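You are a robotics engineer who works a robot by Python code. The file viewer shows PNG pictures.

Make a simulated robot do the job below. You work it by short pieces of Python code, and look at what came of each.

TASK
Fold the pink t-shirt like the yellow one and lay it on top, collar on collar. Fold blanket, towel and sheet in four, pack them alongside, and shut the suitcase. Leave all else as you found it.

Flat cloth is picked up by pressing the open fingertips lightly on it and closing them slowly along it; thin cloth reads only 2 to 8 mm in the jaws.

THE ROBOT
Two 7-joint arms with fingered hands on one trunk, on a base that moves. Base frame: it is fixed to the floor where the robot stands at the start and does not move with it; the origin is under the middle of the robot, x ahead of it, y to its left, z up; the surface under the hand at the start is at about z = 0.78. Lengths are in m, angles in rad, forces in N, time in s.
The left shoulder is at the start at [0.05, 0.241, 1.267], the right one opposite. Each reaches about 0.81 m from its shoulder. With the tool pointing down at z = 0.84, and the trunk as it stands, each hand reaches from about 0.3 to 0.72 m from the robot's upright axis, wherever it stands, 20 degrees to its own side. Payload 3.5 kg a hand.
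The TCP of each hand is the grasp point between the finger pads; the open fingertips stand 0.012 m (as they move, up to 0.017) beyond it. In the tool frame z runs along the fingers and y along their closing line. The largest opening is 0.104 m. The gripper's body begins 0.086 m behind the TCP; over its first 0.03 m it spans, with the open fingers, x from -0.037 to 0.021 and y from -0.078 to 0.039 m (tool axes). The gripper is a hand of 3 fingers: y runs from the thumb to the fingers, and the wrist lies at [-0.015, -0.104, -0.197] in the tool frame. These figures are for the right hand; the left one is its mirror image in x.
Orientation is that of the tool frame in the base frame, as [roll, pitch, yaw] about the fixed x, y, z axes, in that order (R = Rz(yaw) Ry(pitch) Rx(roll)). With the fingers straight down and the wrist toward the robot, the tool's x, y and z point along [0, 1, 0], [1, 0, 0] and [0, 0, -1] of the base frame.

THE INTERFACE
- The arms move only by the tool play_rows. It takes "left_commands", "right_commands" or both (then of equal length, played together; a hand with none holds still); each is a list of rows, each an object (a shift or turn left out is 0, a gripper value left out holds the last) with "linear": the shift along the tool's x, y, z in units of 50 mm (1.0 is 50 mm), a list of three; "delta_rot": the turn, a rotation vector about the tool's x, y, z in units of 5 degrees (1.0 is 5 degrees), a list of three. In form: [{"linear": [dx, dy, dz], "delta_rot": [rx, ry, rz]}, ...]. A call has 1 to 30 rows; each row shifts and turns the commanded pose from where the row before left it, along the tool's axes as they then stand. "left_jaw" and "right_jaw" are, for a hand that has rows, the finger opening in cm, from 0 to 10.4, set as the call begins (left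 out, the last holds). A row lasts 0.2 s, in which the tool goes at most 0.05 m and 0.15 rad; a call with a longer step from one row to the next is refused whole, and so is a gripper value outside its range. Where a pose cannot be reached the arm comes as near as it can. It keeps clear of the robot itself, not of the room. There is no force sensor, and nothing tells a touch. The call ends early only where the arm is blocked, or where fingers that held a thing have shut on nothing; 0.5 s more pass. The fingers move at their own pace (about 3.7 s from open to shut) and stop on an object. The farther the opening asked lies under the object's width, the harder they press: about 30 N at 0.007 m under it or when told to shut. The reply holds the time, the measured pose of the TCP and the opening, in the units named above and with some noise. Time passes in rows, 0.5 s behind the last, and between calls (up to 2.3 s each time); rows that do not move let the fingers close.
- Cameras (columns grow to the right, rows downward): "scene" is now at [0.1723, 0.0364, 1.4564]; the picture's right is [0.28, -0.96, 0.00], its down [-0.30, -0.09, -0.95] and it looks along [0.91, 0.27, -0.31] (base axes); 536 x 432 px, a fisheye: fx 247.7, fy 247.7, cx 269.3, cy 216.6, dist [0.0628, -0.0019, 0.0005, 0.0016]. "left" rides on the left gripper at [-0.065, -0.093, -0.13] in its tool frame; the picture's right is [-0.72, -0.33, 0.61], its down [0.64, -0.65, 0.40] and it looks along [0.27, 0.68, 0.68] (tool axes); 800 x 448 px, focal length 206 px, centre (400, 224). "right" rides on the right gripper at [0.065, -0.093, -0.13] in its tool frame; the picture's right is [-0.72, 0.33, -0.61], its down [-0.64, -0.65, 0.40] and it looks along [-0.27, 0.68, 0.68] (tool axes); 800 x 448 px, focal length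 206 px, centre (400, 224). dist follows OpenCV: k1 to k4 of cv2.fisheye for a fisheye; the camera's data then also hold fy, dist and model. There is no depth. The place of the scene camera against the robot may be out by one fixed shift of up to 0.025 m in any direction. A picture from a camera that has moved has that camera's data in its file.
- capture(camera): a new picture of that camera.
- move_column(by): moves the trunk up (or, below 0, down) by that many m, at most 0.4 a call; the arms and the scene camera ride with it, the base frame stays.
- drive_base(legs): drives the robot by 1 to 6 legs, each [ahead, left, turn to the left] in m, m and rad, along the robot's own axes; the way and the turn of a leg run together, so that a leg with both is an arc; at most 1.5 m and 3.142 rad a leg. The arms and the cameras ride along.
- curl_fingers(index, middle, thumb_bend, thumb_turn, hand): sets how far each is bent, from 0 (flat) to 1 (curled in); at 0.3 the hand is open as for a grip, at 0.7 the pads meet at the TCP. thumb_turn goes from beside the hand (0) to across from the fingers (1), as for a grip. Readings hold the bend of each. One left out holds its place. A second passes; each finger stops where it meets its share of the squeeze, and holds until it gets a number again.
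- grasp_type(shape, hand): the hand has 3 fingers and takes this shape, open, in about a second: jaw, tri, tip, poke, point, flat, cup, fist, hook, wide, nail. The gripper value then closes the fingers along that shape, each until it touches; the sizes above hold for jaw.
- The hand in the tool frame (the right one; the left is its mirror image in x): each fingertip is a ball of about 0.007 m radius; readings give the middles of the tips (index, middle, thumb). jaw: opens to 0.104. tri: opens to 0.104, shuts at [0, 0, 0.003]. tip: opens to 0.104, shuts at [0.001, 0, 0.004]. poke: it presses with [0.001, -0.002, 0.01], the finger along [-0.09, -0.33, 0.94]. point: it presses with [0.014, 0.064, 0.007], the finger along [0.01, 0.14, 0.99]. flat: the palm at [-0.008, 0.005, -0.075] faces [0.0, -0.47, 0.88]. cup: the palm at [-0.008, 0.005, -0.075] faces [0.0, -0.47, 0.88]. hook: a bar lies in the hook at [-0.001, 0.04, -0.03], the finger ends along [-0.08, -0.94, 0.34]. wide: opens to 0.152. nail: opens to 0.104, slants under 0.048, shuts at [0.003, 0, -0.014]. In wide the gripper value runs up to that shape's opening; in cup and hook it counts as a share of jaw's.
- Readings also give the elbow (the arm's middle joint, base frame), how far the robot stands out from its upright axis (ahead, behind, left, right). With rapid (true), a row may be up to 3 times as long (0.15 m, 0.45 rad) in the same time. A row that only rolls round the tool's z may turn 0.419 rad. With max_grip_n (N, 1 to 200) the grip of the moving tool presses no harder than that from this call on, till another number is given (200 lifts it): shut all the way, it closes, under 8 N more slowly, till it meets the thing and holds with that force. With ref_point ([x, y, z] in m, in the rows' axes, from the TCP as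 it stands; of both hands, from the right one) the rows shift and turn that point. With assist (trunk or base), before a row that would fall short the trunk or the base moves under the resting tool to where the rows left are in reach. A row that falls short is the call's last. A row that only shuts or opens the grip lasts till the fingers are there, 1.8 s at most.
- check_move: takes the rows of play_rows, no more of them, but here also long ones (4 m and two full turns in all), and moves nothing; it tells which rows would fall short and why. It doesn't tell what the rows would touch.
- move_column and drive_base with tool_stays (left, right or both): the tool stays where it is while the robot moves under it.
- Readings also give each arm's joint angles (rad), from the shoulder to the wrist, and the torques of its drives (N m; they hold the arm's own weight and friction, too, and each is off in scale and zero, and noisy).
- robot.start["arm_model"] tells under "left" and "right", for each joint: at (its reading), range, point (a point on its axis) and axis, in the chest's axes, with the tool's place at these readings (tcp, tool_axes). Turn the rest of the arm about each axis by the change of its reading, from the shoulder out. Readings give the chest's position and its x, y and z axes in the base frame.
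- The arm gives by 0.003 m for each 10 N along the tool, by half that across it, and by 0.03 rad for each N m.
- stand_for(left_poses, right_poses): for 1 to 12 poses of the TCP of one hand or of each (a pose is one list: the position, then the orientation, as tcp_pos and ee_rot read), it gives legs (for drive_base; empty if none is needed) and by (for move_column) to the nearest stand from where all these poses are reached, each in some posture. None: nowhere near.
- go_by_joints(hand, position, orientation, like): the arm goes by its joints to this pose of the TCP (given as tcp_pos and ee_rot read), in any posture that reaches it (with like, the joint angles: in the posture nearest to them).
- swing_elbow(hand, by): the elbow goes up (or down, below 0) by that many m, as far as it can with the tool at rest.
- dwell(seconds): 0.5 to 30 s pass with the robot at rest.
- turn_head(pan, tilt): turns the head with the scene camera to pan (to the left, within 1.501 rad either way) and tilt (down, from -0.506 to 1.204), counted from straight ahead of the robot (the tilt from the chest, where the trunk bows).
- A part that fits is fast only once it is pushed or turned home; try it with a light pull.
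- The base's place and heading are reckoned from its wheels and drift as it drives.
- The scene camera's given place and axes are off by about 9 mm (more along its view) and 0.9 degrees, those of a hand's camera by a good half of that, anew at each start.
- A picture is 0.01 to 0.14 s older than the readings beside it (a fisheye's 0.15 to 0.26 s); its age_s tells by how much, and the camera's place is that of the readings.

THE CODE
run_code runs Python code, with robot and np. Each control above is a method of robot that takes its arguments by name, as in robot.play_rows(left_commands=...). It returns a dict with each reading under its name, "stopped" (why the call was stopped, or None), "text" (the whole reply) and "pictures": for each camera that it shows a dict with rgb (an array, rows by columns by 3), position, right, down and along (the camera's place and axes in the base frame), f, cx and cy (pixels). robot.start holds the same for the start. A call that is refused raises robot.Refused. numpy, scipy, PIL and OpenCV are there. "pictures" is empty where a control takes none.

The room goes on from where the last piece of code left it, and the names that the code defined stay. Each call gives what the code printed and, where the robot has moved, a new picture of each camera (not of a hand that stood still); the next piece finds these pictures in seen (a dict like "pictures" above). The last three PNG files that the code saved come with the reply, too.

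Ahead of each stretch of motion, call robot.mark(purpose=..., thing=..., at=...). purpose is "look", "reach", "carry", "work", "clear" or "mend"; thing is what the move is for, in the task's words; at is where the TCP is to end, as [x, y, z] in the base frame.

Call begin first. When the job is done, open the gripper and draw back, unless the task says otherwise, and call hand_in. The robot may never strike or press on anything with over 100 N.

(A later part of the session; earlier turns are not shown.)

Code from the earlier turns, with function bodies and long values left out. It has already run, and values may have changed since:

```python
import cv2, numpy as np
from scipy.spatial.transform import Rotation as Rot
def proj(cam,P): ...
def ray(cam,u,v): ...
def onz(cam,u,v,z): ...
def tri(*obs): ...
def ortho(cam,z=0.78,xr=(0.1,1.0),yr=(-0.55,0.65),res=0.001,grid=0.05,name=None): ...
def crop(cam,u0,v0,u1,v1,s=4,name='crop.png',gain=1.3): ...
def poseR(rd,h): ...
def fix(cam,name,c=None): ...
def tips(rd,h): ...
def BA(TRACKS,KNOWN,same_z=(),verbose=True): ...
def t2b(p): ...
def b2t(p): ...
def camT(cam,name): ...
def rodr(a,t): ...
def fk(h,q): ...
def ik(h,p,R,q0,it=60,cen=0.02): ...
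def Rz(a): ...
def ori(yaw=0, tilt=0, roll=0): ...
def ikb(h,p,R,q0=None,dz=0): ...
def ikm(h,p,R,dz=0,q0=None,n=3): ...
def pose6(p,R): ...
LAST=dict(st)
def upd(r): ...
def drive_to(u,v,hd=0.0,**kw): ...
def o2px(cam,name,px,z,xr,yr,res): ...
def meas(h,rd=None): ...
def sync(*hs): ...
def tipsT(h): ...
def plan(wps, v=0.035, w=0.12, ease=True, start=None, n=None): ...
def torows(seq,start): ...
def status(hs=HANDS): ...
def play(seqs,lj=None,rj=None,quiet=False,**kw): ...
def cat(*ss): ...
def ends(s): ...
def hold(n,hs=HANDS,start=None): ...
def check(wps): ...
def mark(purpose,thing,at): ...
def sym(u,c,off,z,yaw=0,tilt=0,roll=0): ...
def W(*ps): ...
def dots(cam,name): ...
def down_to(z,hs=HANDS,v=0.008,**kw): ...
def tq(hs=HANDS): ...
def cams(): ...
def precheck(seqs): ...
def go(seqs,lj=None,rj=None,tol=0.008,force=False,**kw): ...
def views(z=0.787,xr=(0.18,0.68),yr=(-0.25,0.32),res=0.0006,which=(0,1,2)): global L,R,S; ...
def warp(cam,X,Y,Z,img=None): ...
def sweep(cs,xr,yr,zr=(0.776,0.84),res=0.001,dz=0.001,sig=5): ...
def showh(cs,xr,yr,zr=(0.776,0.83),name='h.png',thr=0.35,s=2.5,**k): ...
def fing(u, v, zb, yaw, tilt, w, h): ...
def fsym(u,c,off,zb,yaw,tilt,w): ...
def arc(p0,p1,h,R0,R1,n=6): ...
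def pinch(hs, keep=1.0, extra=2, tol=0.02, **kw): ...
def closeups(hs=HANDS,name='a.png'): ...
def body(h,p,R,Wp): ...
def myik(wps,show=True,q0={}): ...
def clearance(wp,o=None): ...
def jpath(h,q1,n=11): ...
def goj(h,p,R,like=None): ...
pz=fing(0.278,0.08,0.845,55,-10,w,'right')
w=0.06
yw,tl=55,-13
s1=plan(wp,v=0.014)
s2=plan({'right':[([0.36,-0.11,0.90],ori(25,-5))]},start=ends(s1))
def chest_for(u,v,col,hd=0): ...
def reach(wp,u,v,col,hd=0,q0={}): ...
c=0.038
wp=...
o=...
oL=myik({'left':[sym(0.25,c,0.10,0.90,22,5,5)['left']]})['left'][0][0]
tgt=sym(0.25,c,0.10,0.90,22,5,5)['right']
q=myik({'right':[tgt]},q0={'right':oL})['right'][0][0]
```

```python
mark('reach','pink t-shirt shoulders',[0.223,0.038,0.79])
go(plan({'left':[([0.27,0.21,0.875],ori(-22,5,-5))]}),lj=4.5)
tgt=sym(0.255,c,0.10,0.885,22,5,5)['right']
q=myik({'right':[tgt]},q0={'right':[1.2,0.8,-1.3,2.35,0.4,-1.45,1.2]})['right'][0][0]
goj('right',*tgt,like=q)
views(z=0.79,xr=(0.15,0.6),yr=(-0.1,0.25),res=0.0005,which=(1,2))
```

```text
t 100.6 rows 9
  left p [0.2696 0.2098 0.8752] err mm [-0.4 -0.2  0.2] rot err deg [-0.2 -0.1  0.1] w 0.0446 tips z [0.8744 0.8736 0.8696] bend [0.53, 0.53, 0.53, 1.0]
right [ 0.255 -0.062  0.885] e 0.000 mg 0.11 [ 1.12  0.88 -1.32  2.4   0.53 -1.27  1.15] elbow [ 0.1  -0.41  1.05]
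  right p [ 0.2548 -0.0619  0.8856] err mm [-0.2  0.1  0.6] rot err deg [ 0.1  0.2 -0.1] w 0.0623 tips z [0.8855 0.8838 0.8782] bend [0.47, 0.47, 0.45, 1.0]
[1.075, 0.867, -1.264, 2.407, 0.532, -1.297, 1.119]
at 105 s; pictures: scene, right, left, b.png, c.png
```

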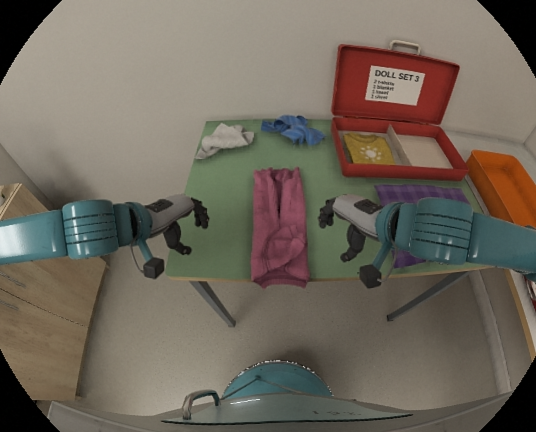

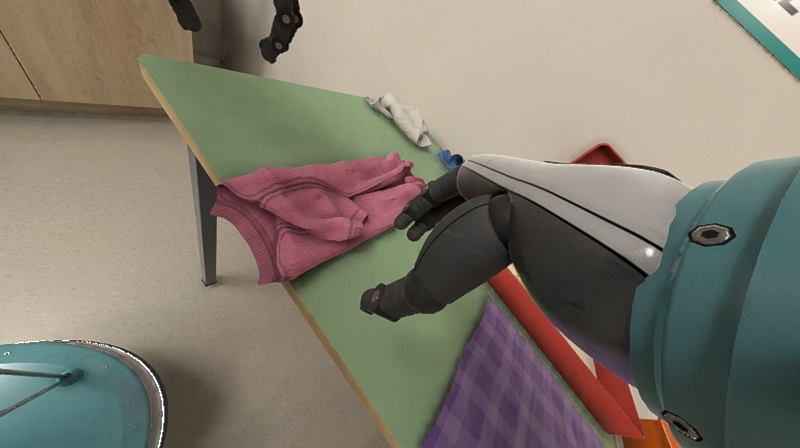

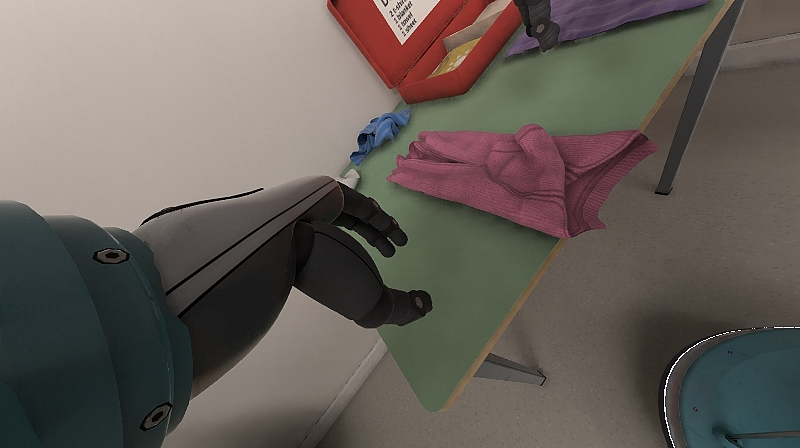

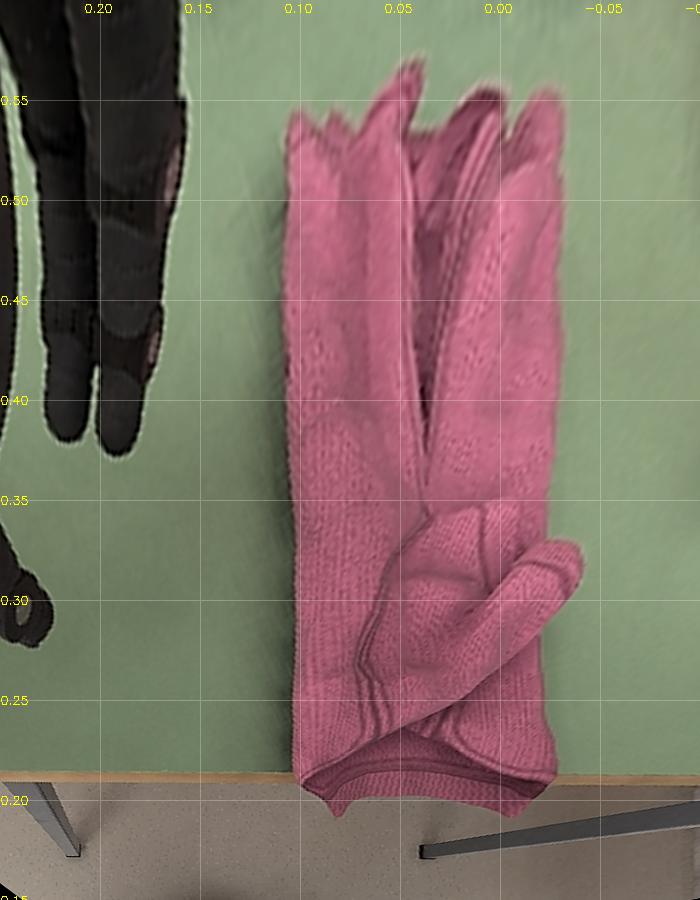

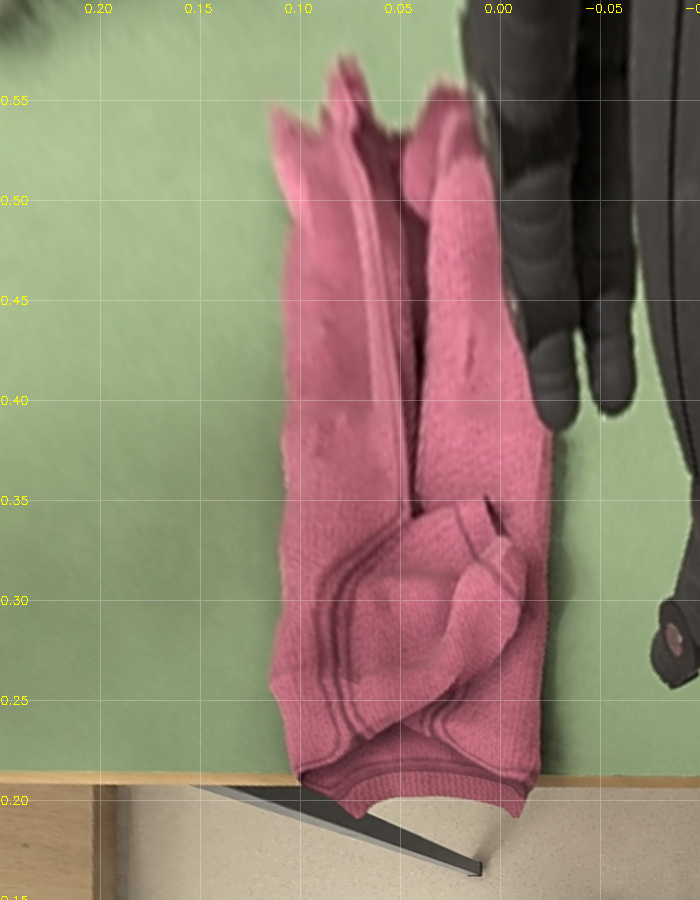

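```python
def fing(u,v,zb,yaw,tilt,w,h,roll=0):
    R=ori(yaw,tilt,roll); off=np.array([0.003 if h=='left' else -0.003,w/2+0.007,0.0042])
    return (np.array([u,v,zb+0.007])-R@off,R)
def two(ul,vl,ur,vr,zb,yaw,tilt,w,roll): return {'left':fing(ul,vl,zb,-yaw,tilt,w,'left',-roll),'right':fing(ur,vr,zb,yaw,tilt,w,'right',roll)}
A1=two(0.246,0.083,0.243,-0.003,0.825,25,12,0.045,5); A2=two(0.246,0.081,0.243,-0.001,0.7825,25,12,0.045,5); A3=two(0.211,0.086,0.208,-0.006,0.7825,25,12,0.0,5)
wp=W(A1,A2,A3); clearance(wp); check(wp)
s1=plan(W(A1),v=0.025); s2=plan(W(A2),v=0.009,start=ends(s1))
go(cat(s1,s2),lj=4.5,rj=4.5); closeups(); print(tipsT('left'),tipsT('right'))
```

```text
clear [0.05  0.046 0.037] 44 44 44 | ik err 0.0 | margin [0.11 0.22 0.18]
every row is in reach
left fingertips at the last pose, as now bent (base frame): [[0.181, 0.153, 0.796], [0.181, 0.17, 0.795], [0.121, 0.161, 0.784]]
right fingertips at the last pose, as now bent (base frame): [[0.206, 0.106, 0.796], [0.219, 0.095, 0.795], [0.162, 0.047, 0.78]]
t 108.3 rows 15
  left p [0.2184 0.0908 0.7895] err mm [ 0.5 -0.4  1.8] rot err deg [-0.1 -0.   0.3] w 0.0446 tips z [0.7924 0.7909 0.7803] bend [0.53, 0.53, 0.53, 1.0]
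  right p [ 0.2151 -0.0112  0.7889] err mm [ 0.2 -0.   1.2] rot err deg [-0.1 -0.5 -0. ] w 0.045 tips z [0.7912 0.7911 0.7791] bend [0.53, 0.53, 0.53, 1.0]
[[0.24312332 0.07217628 0.79237254]
 [0.24959174 0.08796738 0.7908723 ]
 [0.19170679 0.10277156 0.7802941 ]] [[ 0.23892379  0.00693904  0.79116433]
 [ 0.24661291 -0.00827807  0.79108133]
 [ 0.18831924 -0.02363082  0.77912012]]
at 108 s; pictures: scene, right, left, a.png
```

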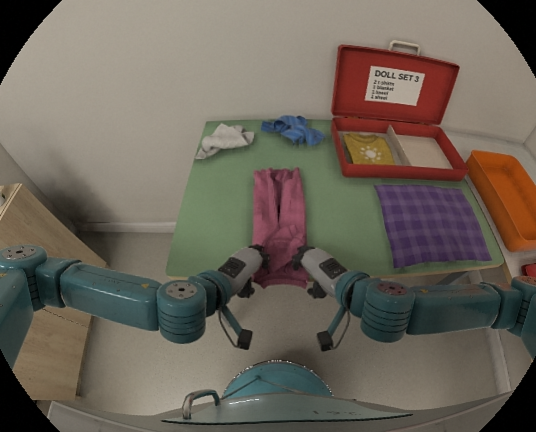

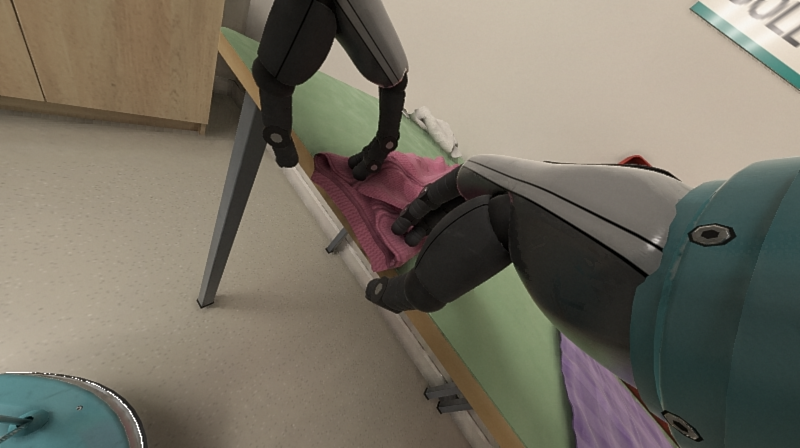

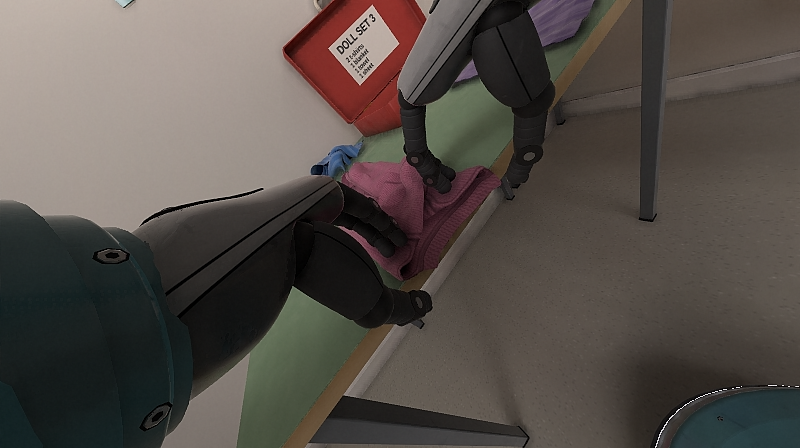

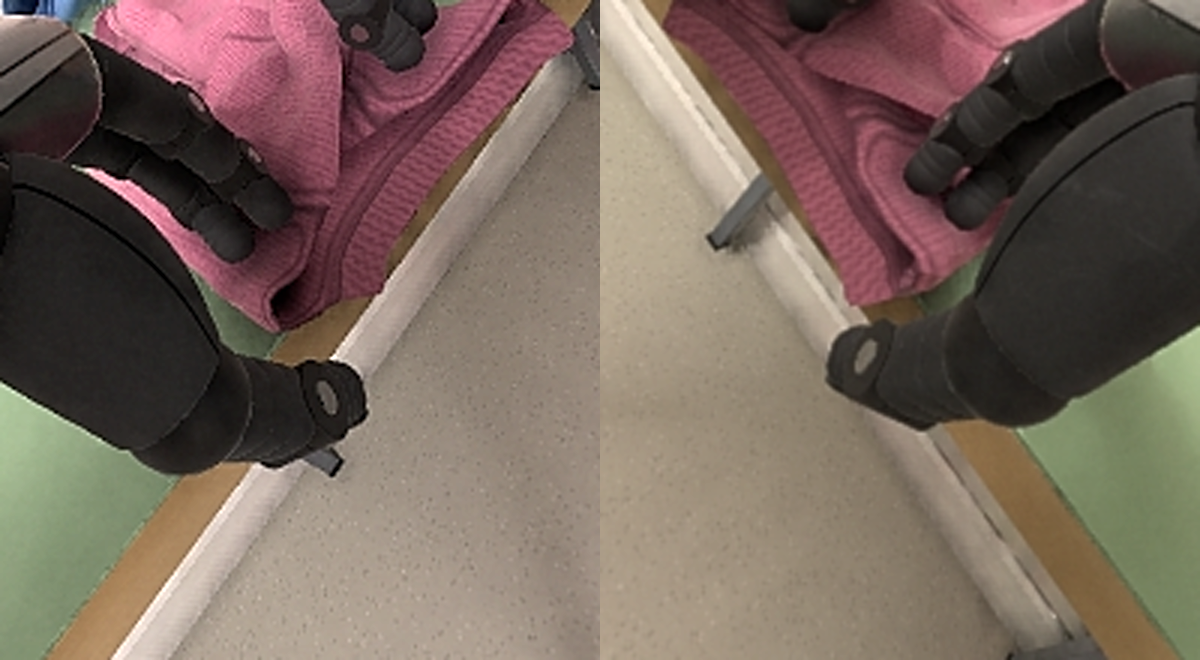

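```python
A3=two(0.215,0.084,0.213,-0.004,0.7828,25,12,0.0,5)
s1=plan(W(A3),n=8,ease=False); go(cat(s1,hold(3,start=ends(s1))),lj=0,rj=0,max_grip_n=15,tol=0.02); closeups(); print(LAST['left_fingertips'],LAST['right_fingertips'])
```

```text
t 111.1 rows 11
  left p [0.2064 0.0848 0.7941] err mm [-0.5 -0.1  1.4] rot err deg [0.  0.2 0.2] w 0.0 tips z [0.791  0.7902 0.7885] bend [0.7, 0.71, 0.7, 1.0]
  right p [ 0.2044 -0.0047  0.7936] err mm [-0.5  0.2  0.9] rot err deg [-0.1 -0.3 -0. ] w 0.0 tips z [0.7897 0.7913 0.7883] bend [0.69, 0.68, 0.7, 1.0]
[[-0.0079, 0.0033, 0.0046], [0.0102, 0.0055, 0.0042], [-0.0013, -0.0105, 0.0037]] [[0.0082, 0.0037, 0.0055], [-0.0115, 0.0097, 0.0035], [0.001, -0.01, 0.0034]]
at 111 s; pictures: scene, right, left, a.png
```

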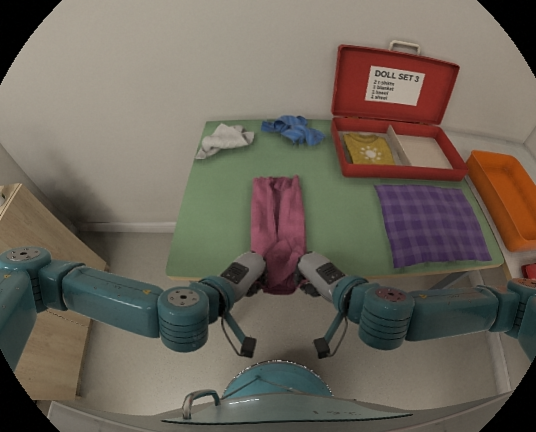

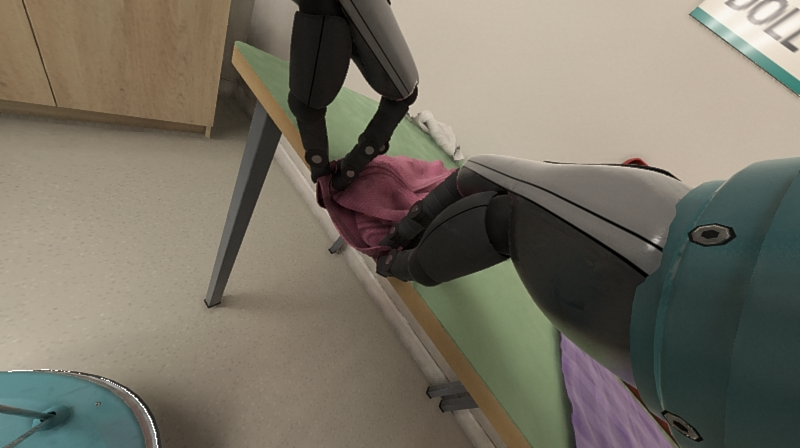

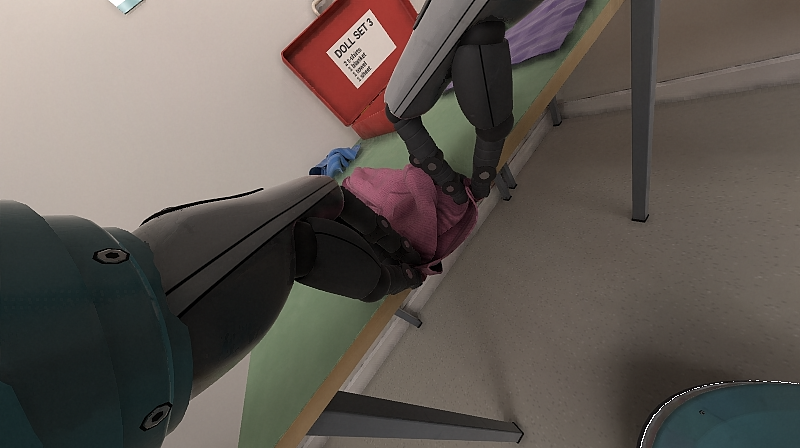

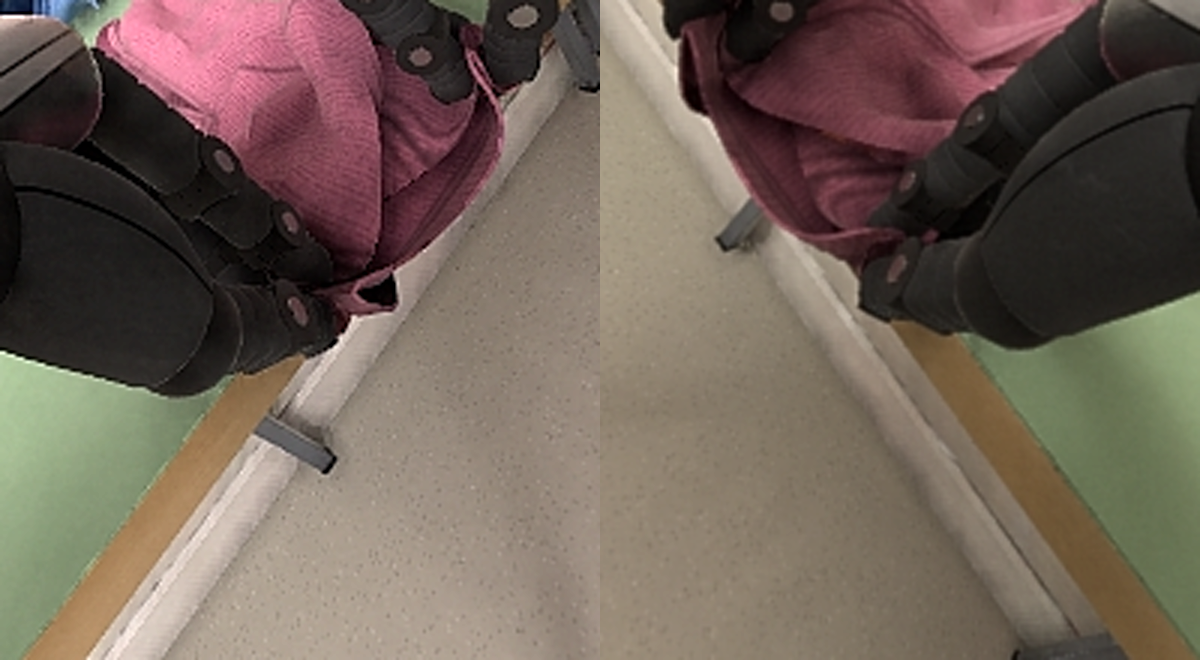

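```python
mark('work','pink t-shirt, fold in half',[0.48,0.04,0.825])
c=0.04
wp=W(sym(0.215,c,0.048,0.84,25,6,5),sym(0.26,c,0.052,0.895,24,0,5),sym(0.33,c,0.053,0.915,23,-6,5),sym(0.39,c,0.053,0.90,22,-10,5))
clearance(wp); go(plan(wp,v=0.022))
S,L,R=cams(); crop(S,215,130,345,290,s=6,name='a.png');
```

```text
clear [0.039 0.042 0.029 0.018] 44 55 55 55 | ik err 0.0 | margin [0.13 0.23 0.56 0.64]
t 114.4 rows 14
  left p [0.39   0.0933 0.9   ] err mm [-0.   0.3  0. ] rot err deg [ 0.1  0.4 -0.1] w 0.0 tips z [0.8951 0.894  0.8981] bend [0.69, 0.71, 0.7, 1.0]
  right p [ 0.3901 -0.0124  0.9003] err mm [0.1 0.6 0.3] rot err deg [-0.1 -0.   0.4] w 0.0 tips z [0.8949 0.8956 0.8977] bend [0.69, 0.7, 0.7, 1.0]
at 115 s; pictures: scene, right, left, a.png
```

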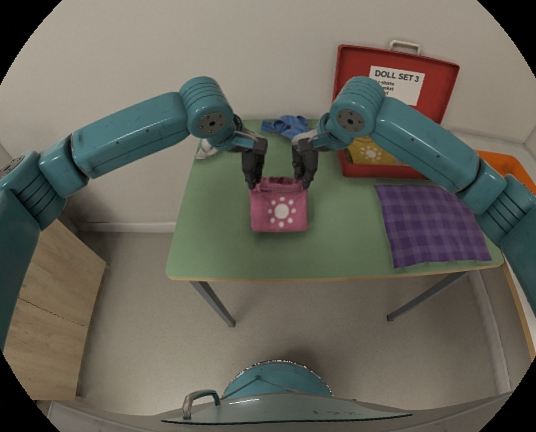

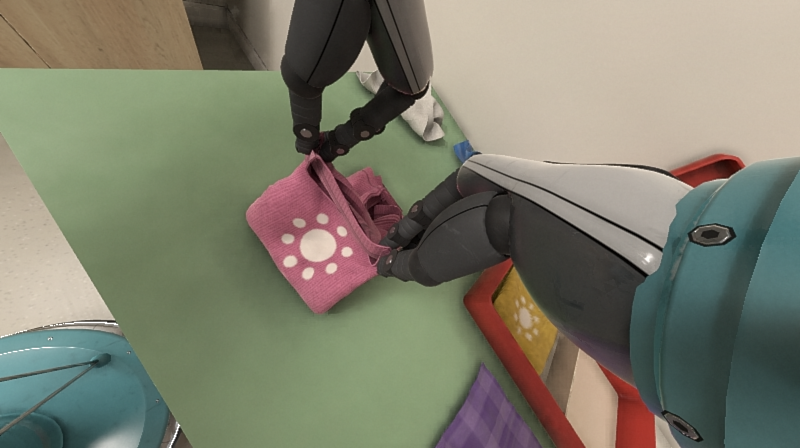

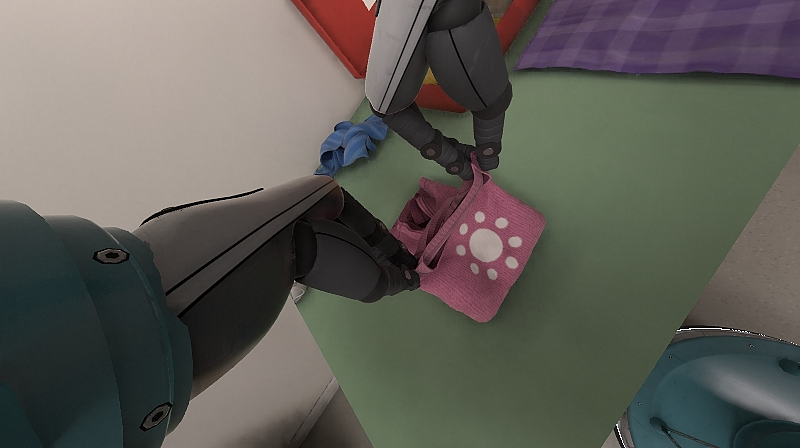

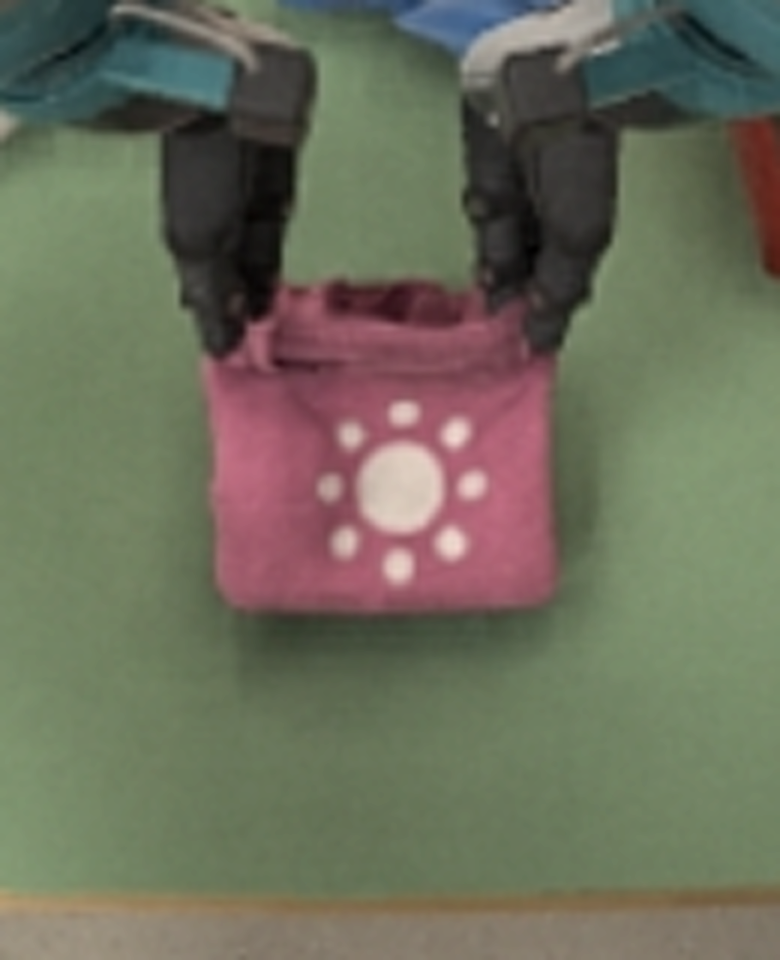

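```python
print(onz(S,262,178,0.79),onz(S,295,178,0.79))
wp=W(sym(0.445,c,0.053,0.872,22,-13,5),sym(0.482,c,0.053,0.838,22,-14,5),sym(0.488,c,0.053,0.818,22,-14,5))
clearance(wp); go(plan(wp,v=0.016))
views(z=0.81,xr=(0.28,0.58),yr=(-0.1,0.2),res=0.0004)
```

```text
[0.50198631 0.08621904 0.79      ] [ 0.50109867 -0.00496478  0.79      ]
clear [0.012 0.01  0.01 ] 55 55 55 | ik err 0.0 | margin [0.68 0.52 0.46]
t 117.4 rows 11
  left p [0.4873 0.0928 0.8181] err mm [-0.7 -0.2  0.1] rot err deg [-0.2  0.1  0.1] w 0.0 tips z [0.8131 0.8118 0.8168] bend [0.69, 0.71, 0.7, 1.0]
  right p [ 0.4879 -0.0134  0.8185] err mm [-0.1 -0.4  0.5] rot err deg [ 0.  -0.4  0.3] w 0.0 tips z [0.813  0.8133 0.8165] bend [0.69, 0.7, 0.7, 1.0]
at 118 s; pictures: scene, right, left, a.png, b.png, c.png
```

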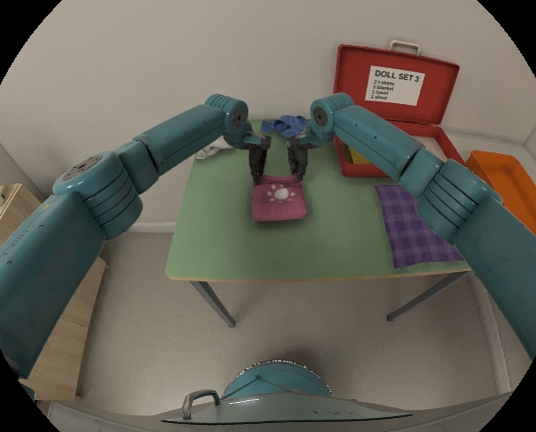

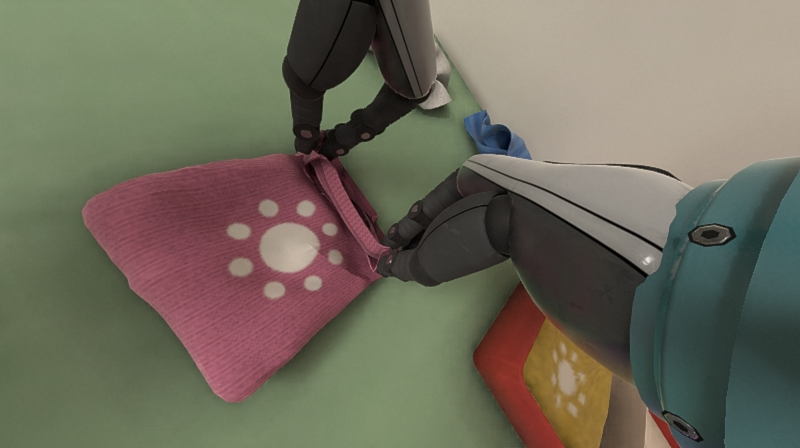

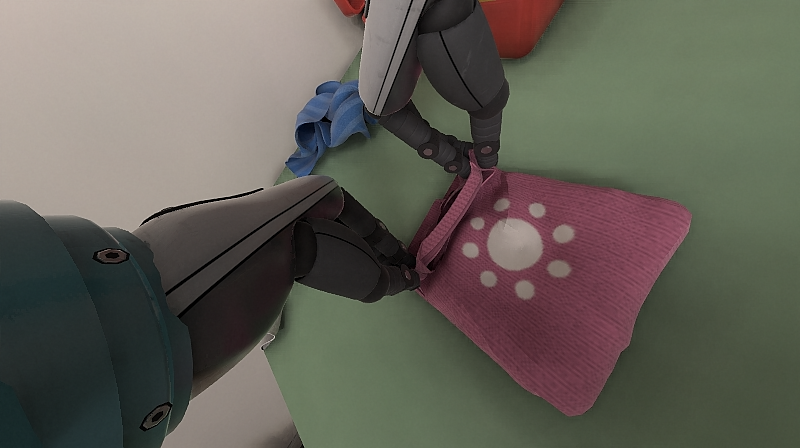

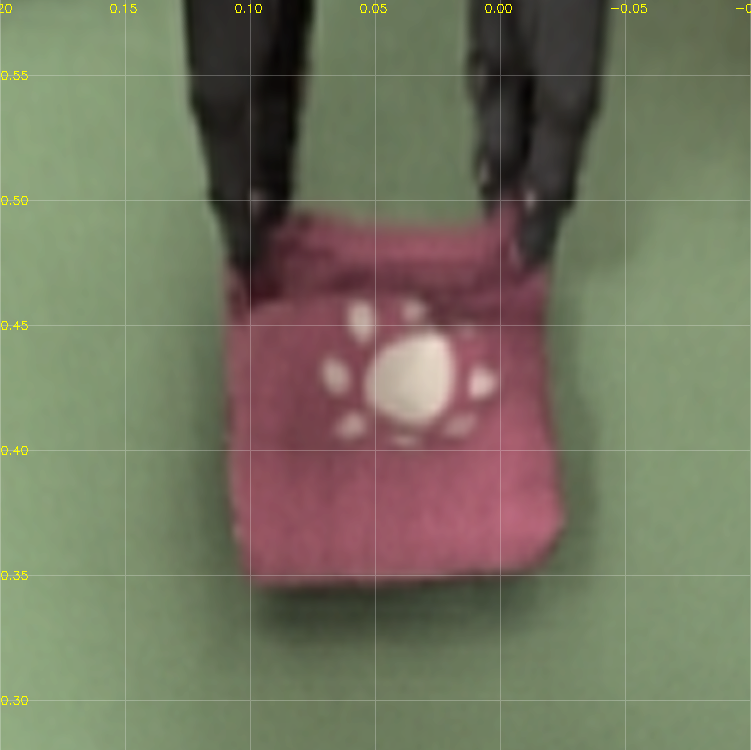

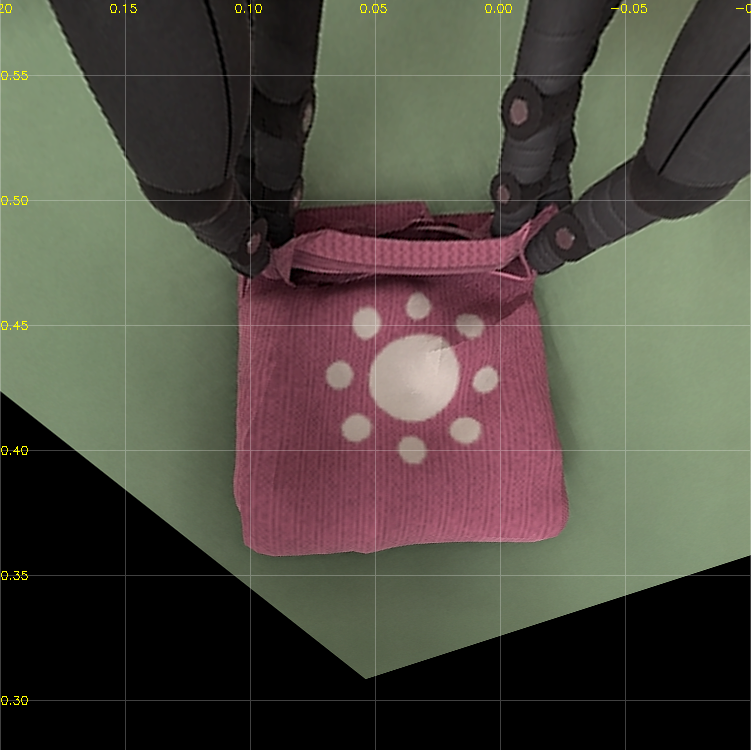

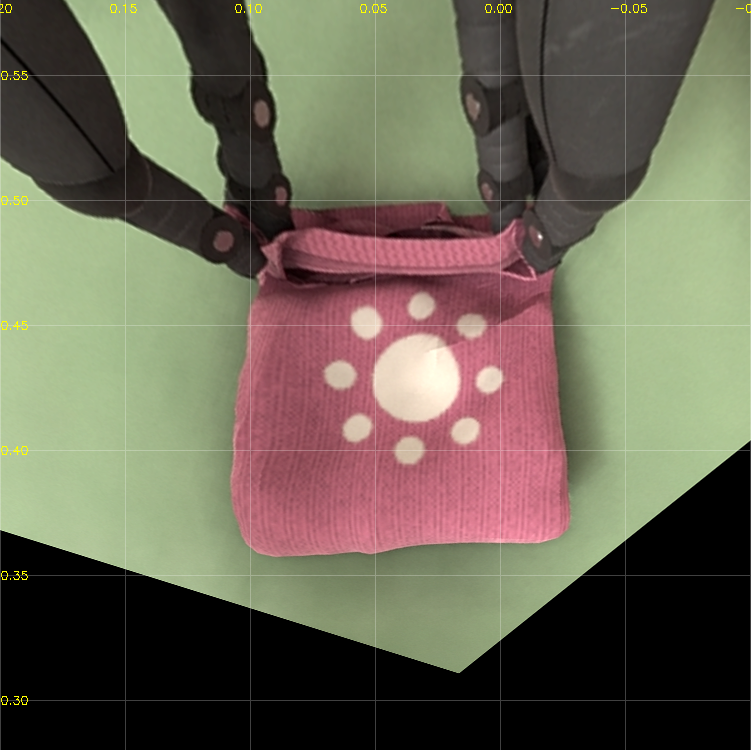

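```python
wp=W(sym(0.478,c,0.053,0.85,22,-14,5),sym(0.458,c,0.054,0.858,22,-14,5),sym(0.456,c,0.055,0.835,22,-14,5))
go(plan(wp,v=0.013))
views(z=0.815,xr=(0.28,0.58),yr=(-0.1,0.2),res=0.0004,which=(0,1))
def sunpos(z0=0.82,xr=(0.3,0.6),yr=(-0.05,0.15),cs=None):
    obs=[]
    for cam in cs or (L,R):
        im=ortho(cam,z=z0,xr=xr,yr=yr,res=0.0005,grid=0).astype(float); m=(im[...,1]>0.8*im[...,0])&(im[...,0]>im[...,1])&(im[...,0]>140)
        n,lab,stt,cen=cv2.connectedComponentsWithStats(m.astype(np.uint8)); p=cen[1+np.argmax(stt[1:,4])]
        obs.append((cam,*proj(cam,[xr[1]-p[1]*0.0005,yr[1]-p[0]*0.0005,z0])))
    return tri(*obs)
print(sunpos())
```

```text
t 119.8 rows 9
  left p [0.4555 0.0942 0.8345] err mm [-0.5 -0.8 -0.5] rot err deg [-0.1  0.   0.1] w 0.0 tips z [0.8295 0.8282 0.8332] bend [0.69, 0.71, 0.7, 1.0]
  right p [ 0.4558 -0.0151  0.8356] err mm [-0.2 -0.1  0.6] rot err deg [ 0.1 -0.1  0.1] w 0.0 tips z [0.8301 0.8304 0.8337] bend [0.69, 0.7, 0.7, 1.0]
(array([0.42278001, 0.03655454, 0.80541128]), [0.0, 0.0])
at 120 s; pictures: scene, right, left, a.png, b.png
```

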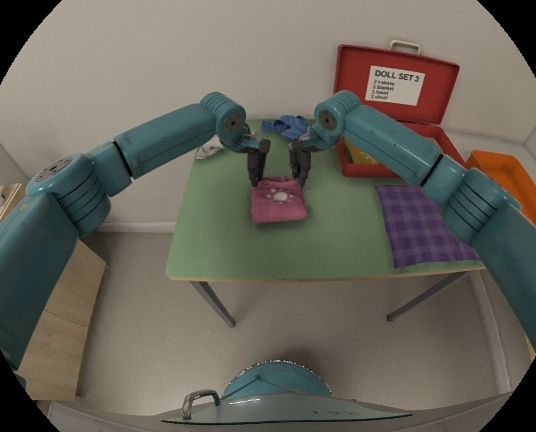

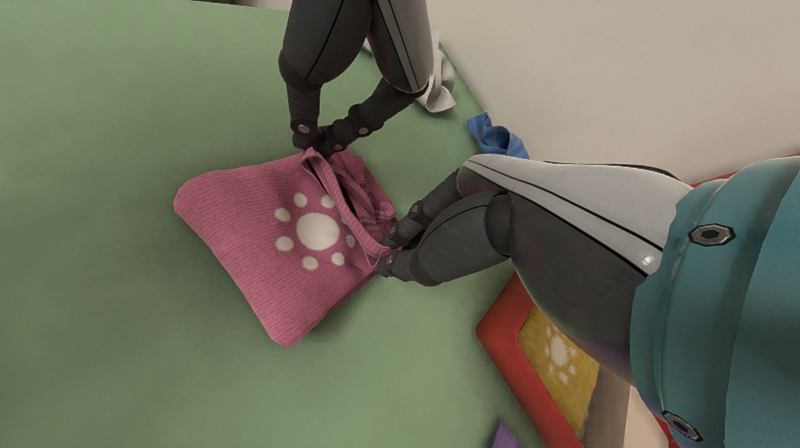

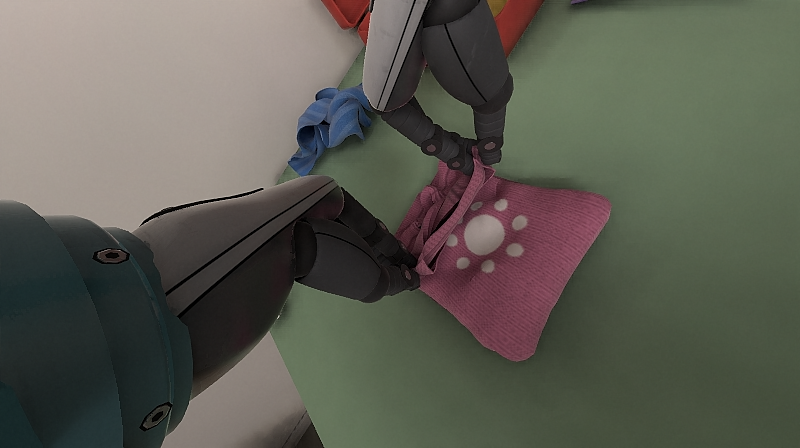

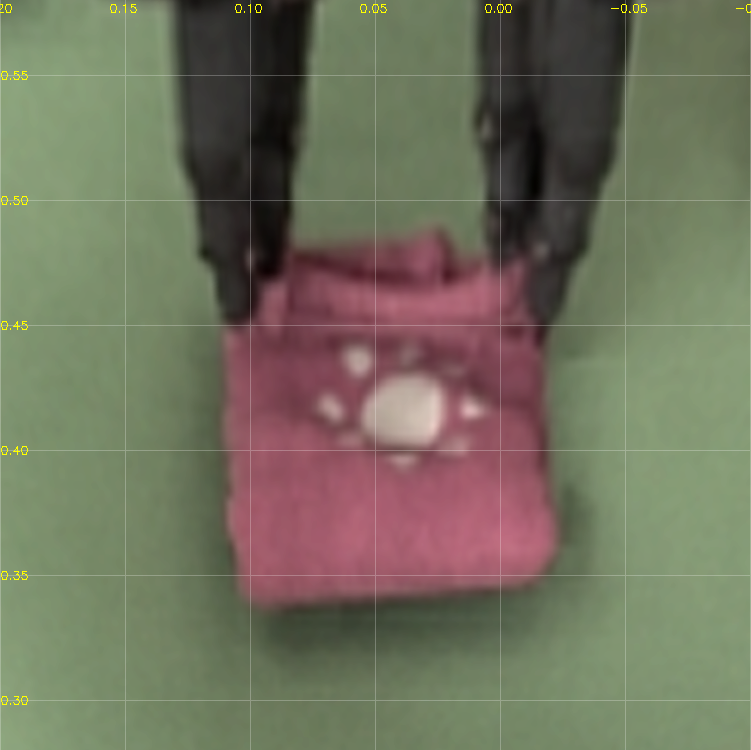

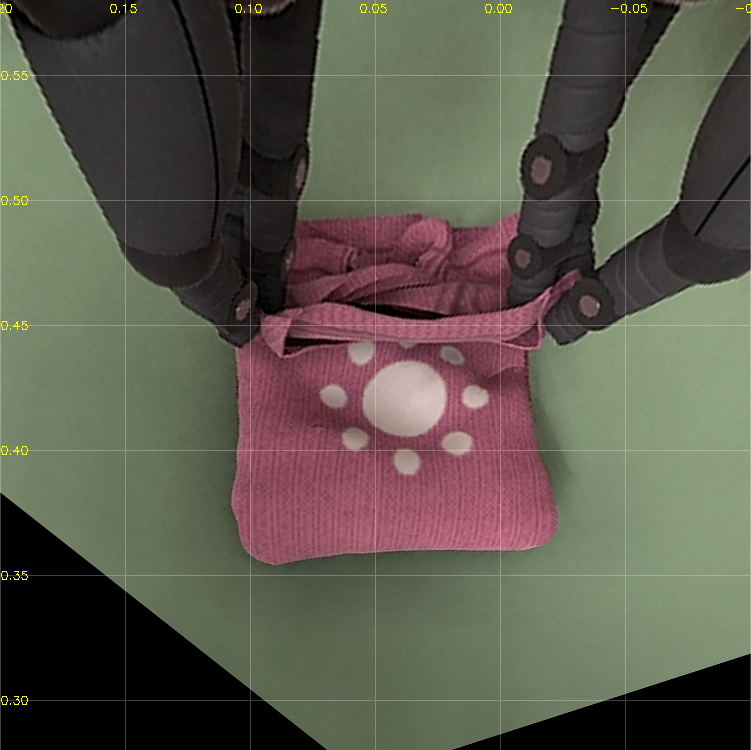

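```python
mark('mend','pink t-shirt, fold in half',[0.46,0.04,0.825])
wp=W(sym(0.41,c,0.053,0.895,22,-8,5),sym(0.345,c,0.053,0.922,23,0,5),sym(0.325,c,0.053,0.905,23,0,5),sym(0.385,c,0.053,0.885,23,-8,5),sym(0.44,c,0.053,0.85,22,-14,5),sym(0.458,c,0.054,0.826,22,-15,5))
go(plan(wp,v=0.02))
views(z=0.81,xr=(0.28,0.58),yr=(-0.1,0.2),res=0.0004,which=(0,1)); print(sunpos())
```

```text
t 124.9 rows 20
  left p [0.4572 0.0938 0.8259] err mm [-0.8 -0.2 -0.1] rot err deg [-0.2  0.2 -0.2] w 0.0 tips z [0.8209 0.8195 0.8248] bend [0.69, 0.71, 0.7, 1.0]
  right p [ 0.4572 -0.0138  0.8266] err mm [-0.8  0.2  0.6] rot err deg [-0.1 -0.2  0.2] w 0.0 tips z [0.821  0.8213 0.8248] bend [0.69, 0.7, 0.7, 1.0]
(array([0.39758755, 0.03206961, 0.81011846]), [0.0003, 0.0003])
at 125 s; pictures: scene, right, left, a.png, b.png
```

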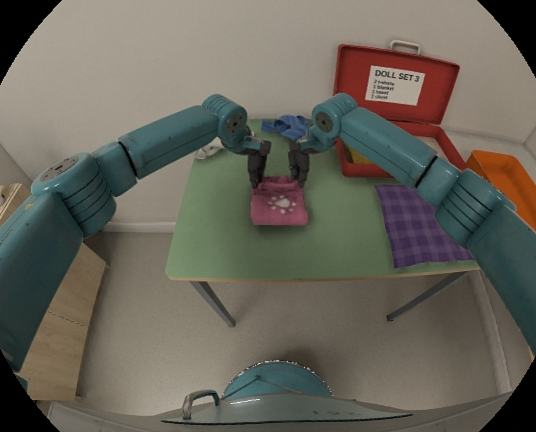

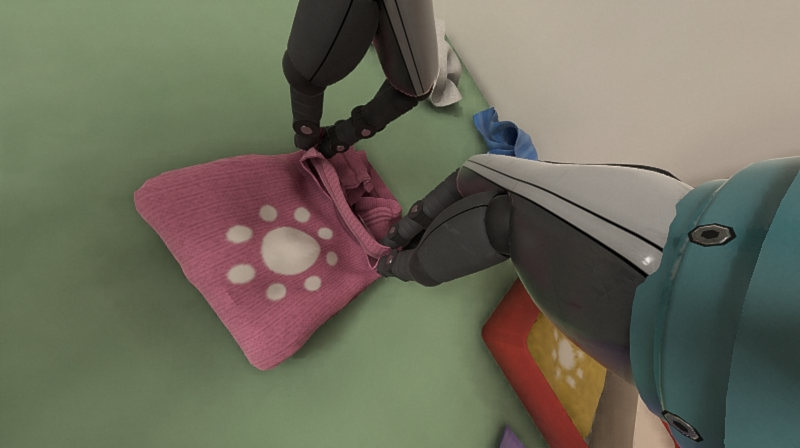

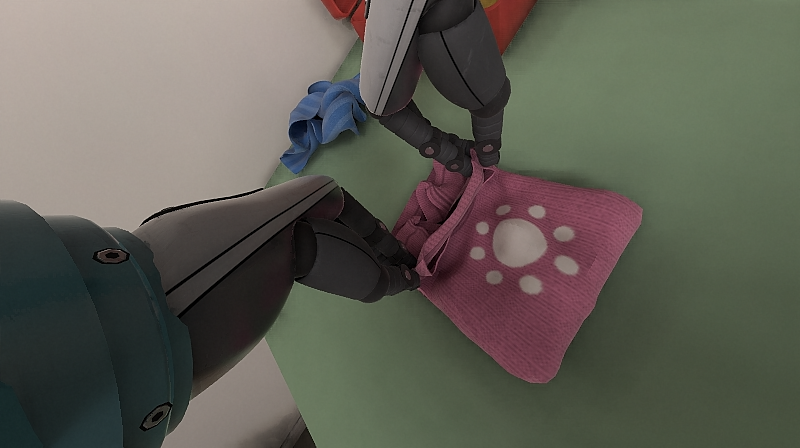

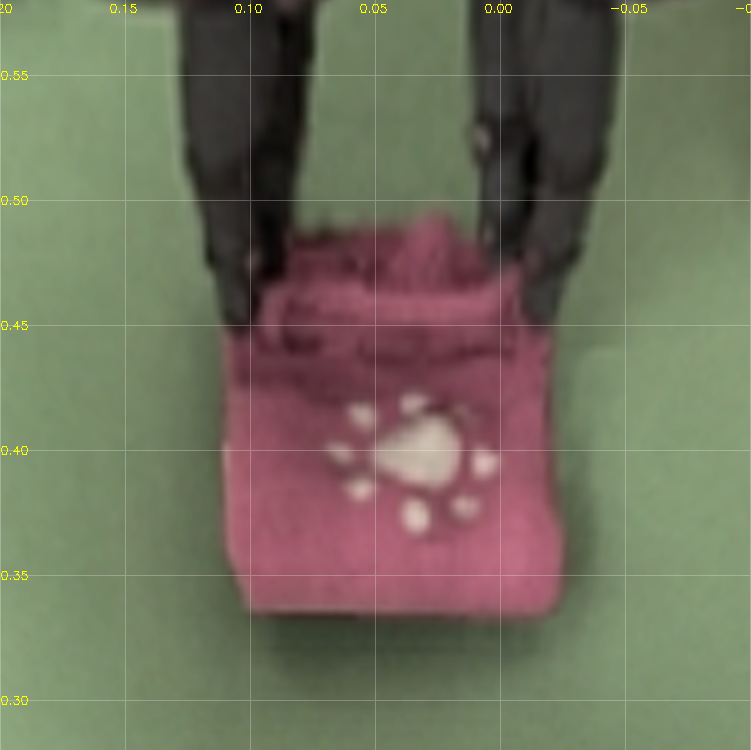

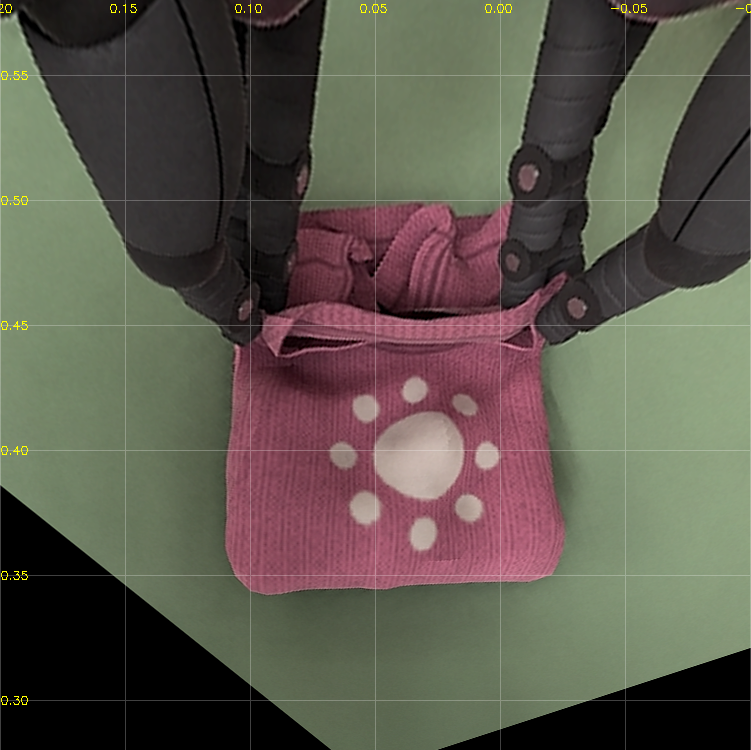

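```python
mark('clear','pink t-shirt',[0.50,0.04,0.88])
s1=plan(W(sym(0.462,c,0.054,0.826,22,-12,5),sym(0.49,c,0.054,0.828,20,0,5),sym(0.515,c,0.054,0.83,18,6,5)),n=9)
s2=plan(W(sym(0.515,c,0.07,0.86,18,8,5),sym(0.44,c,0.14,0.90,15,5,0)),v=0.03,start=ends(s1))
go(cat(s1,s2),lj=3.5,rj=3.5)
views(z=0.805,xr=(0.28,0.58),yr=(-0.1,0.2),res=0.0004); print(sunpos())
```

```text
t 128.7 rows 16
  left p [0.4395 0.1792 0.8992] err mm [-0.5 -0.8 -0.8] rot err deg [ 0.1  0.2 -0. ] w 0.0364 tips z [0.8967 0.8973 0.8938] bend [0.56, 0.57, 0.55, 1.0]
  right p [ 0.4395 -0.1     0.9   ] err mm [-0.5 -0.   0. ] rot err deg [ 0.  -0.1  0.2] w 0.0367 tips z [0.8983 0.8988 0.8948] bend [0.57, 0.57, 0.55, 1.0]
(array([0.39480765, 0.03211958, 0.81260084]), [0.0009, 0.0009])
at 129 s; pictures: scene, right, left, a.png, b.png, c.png
```

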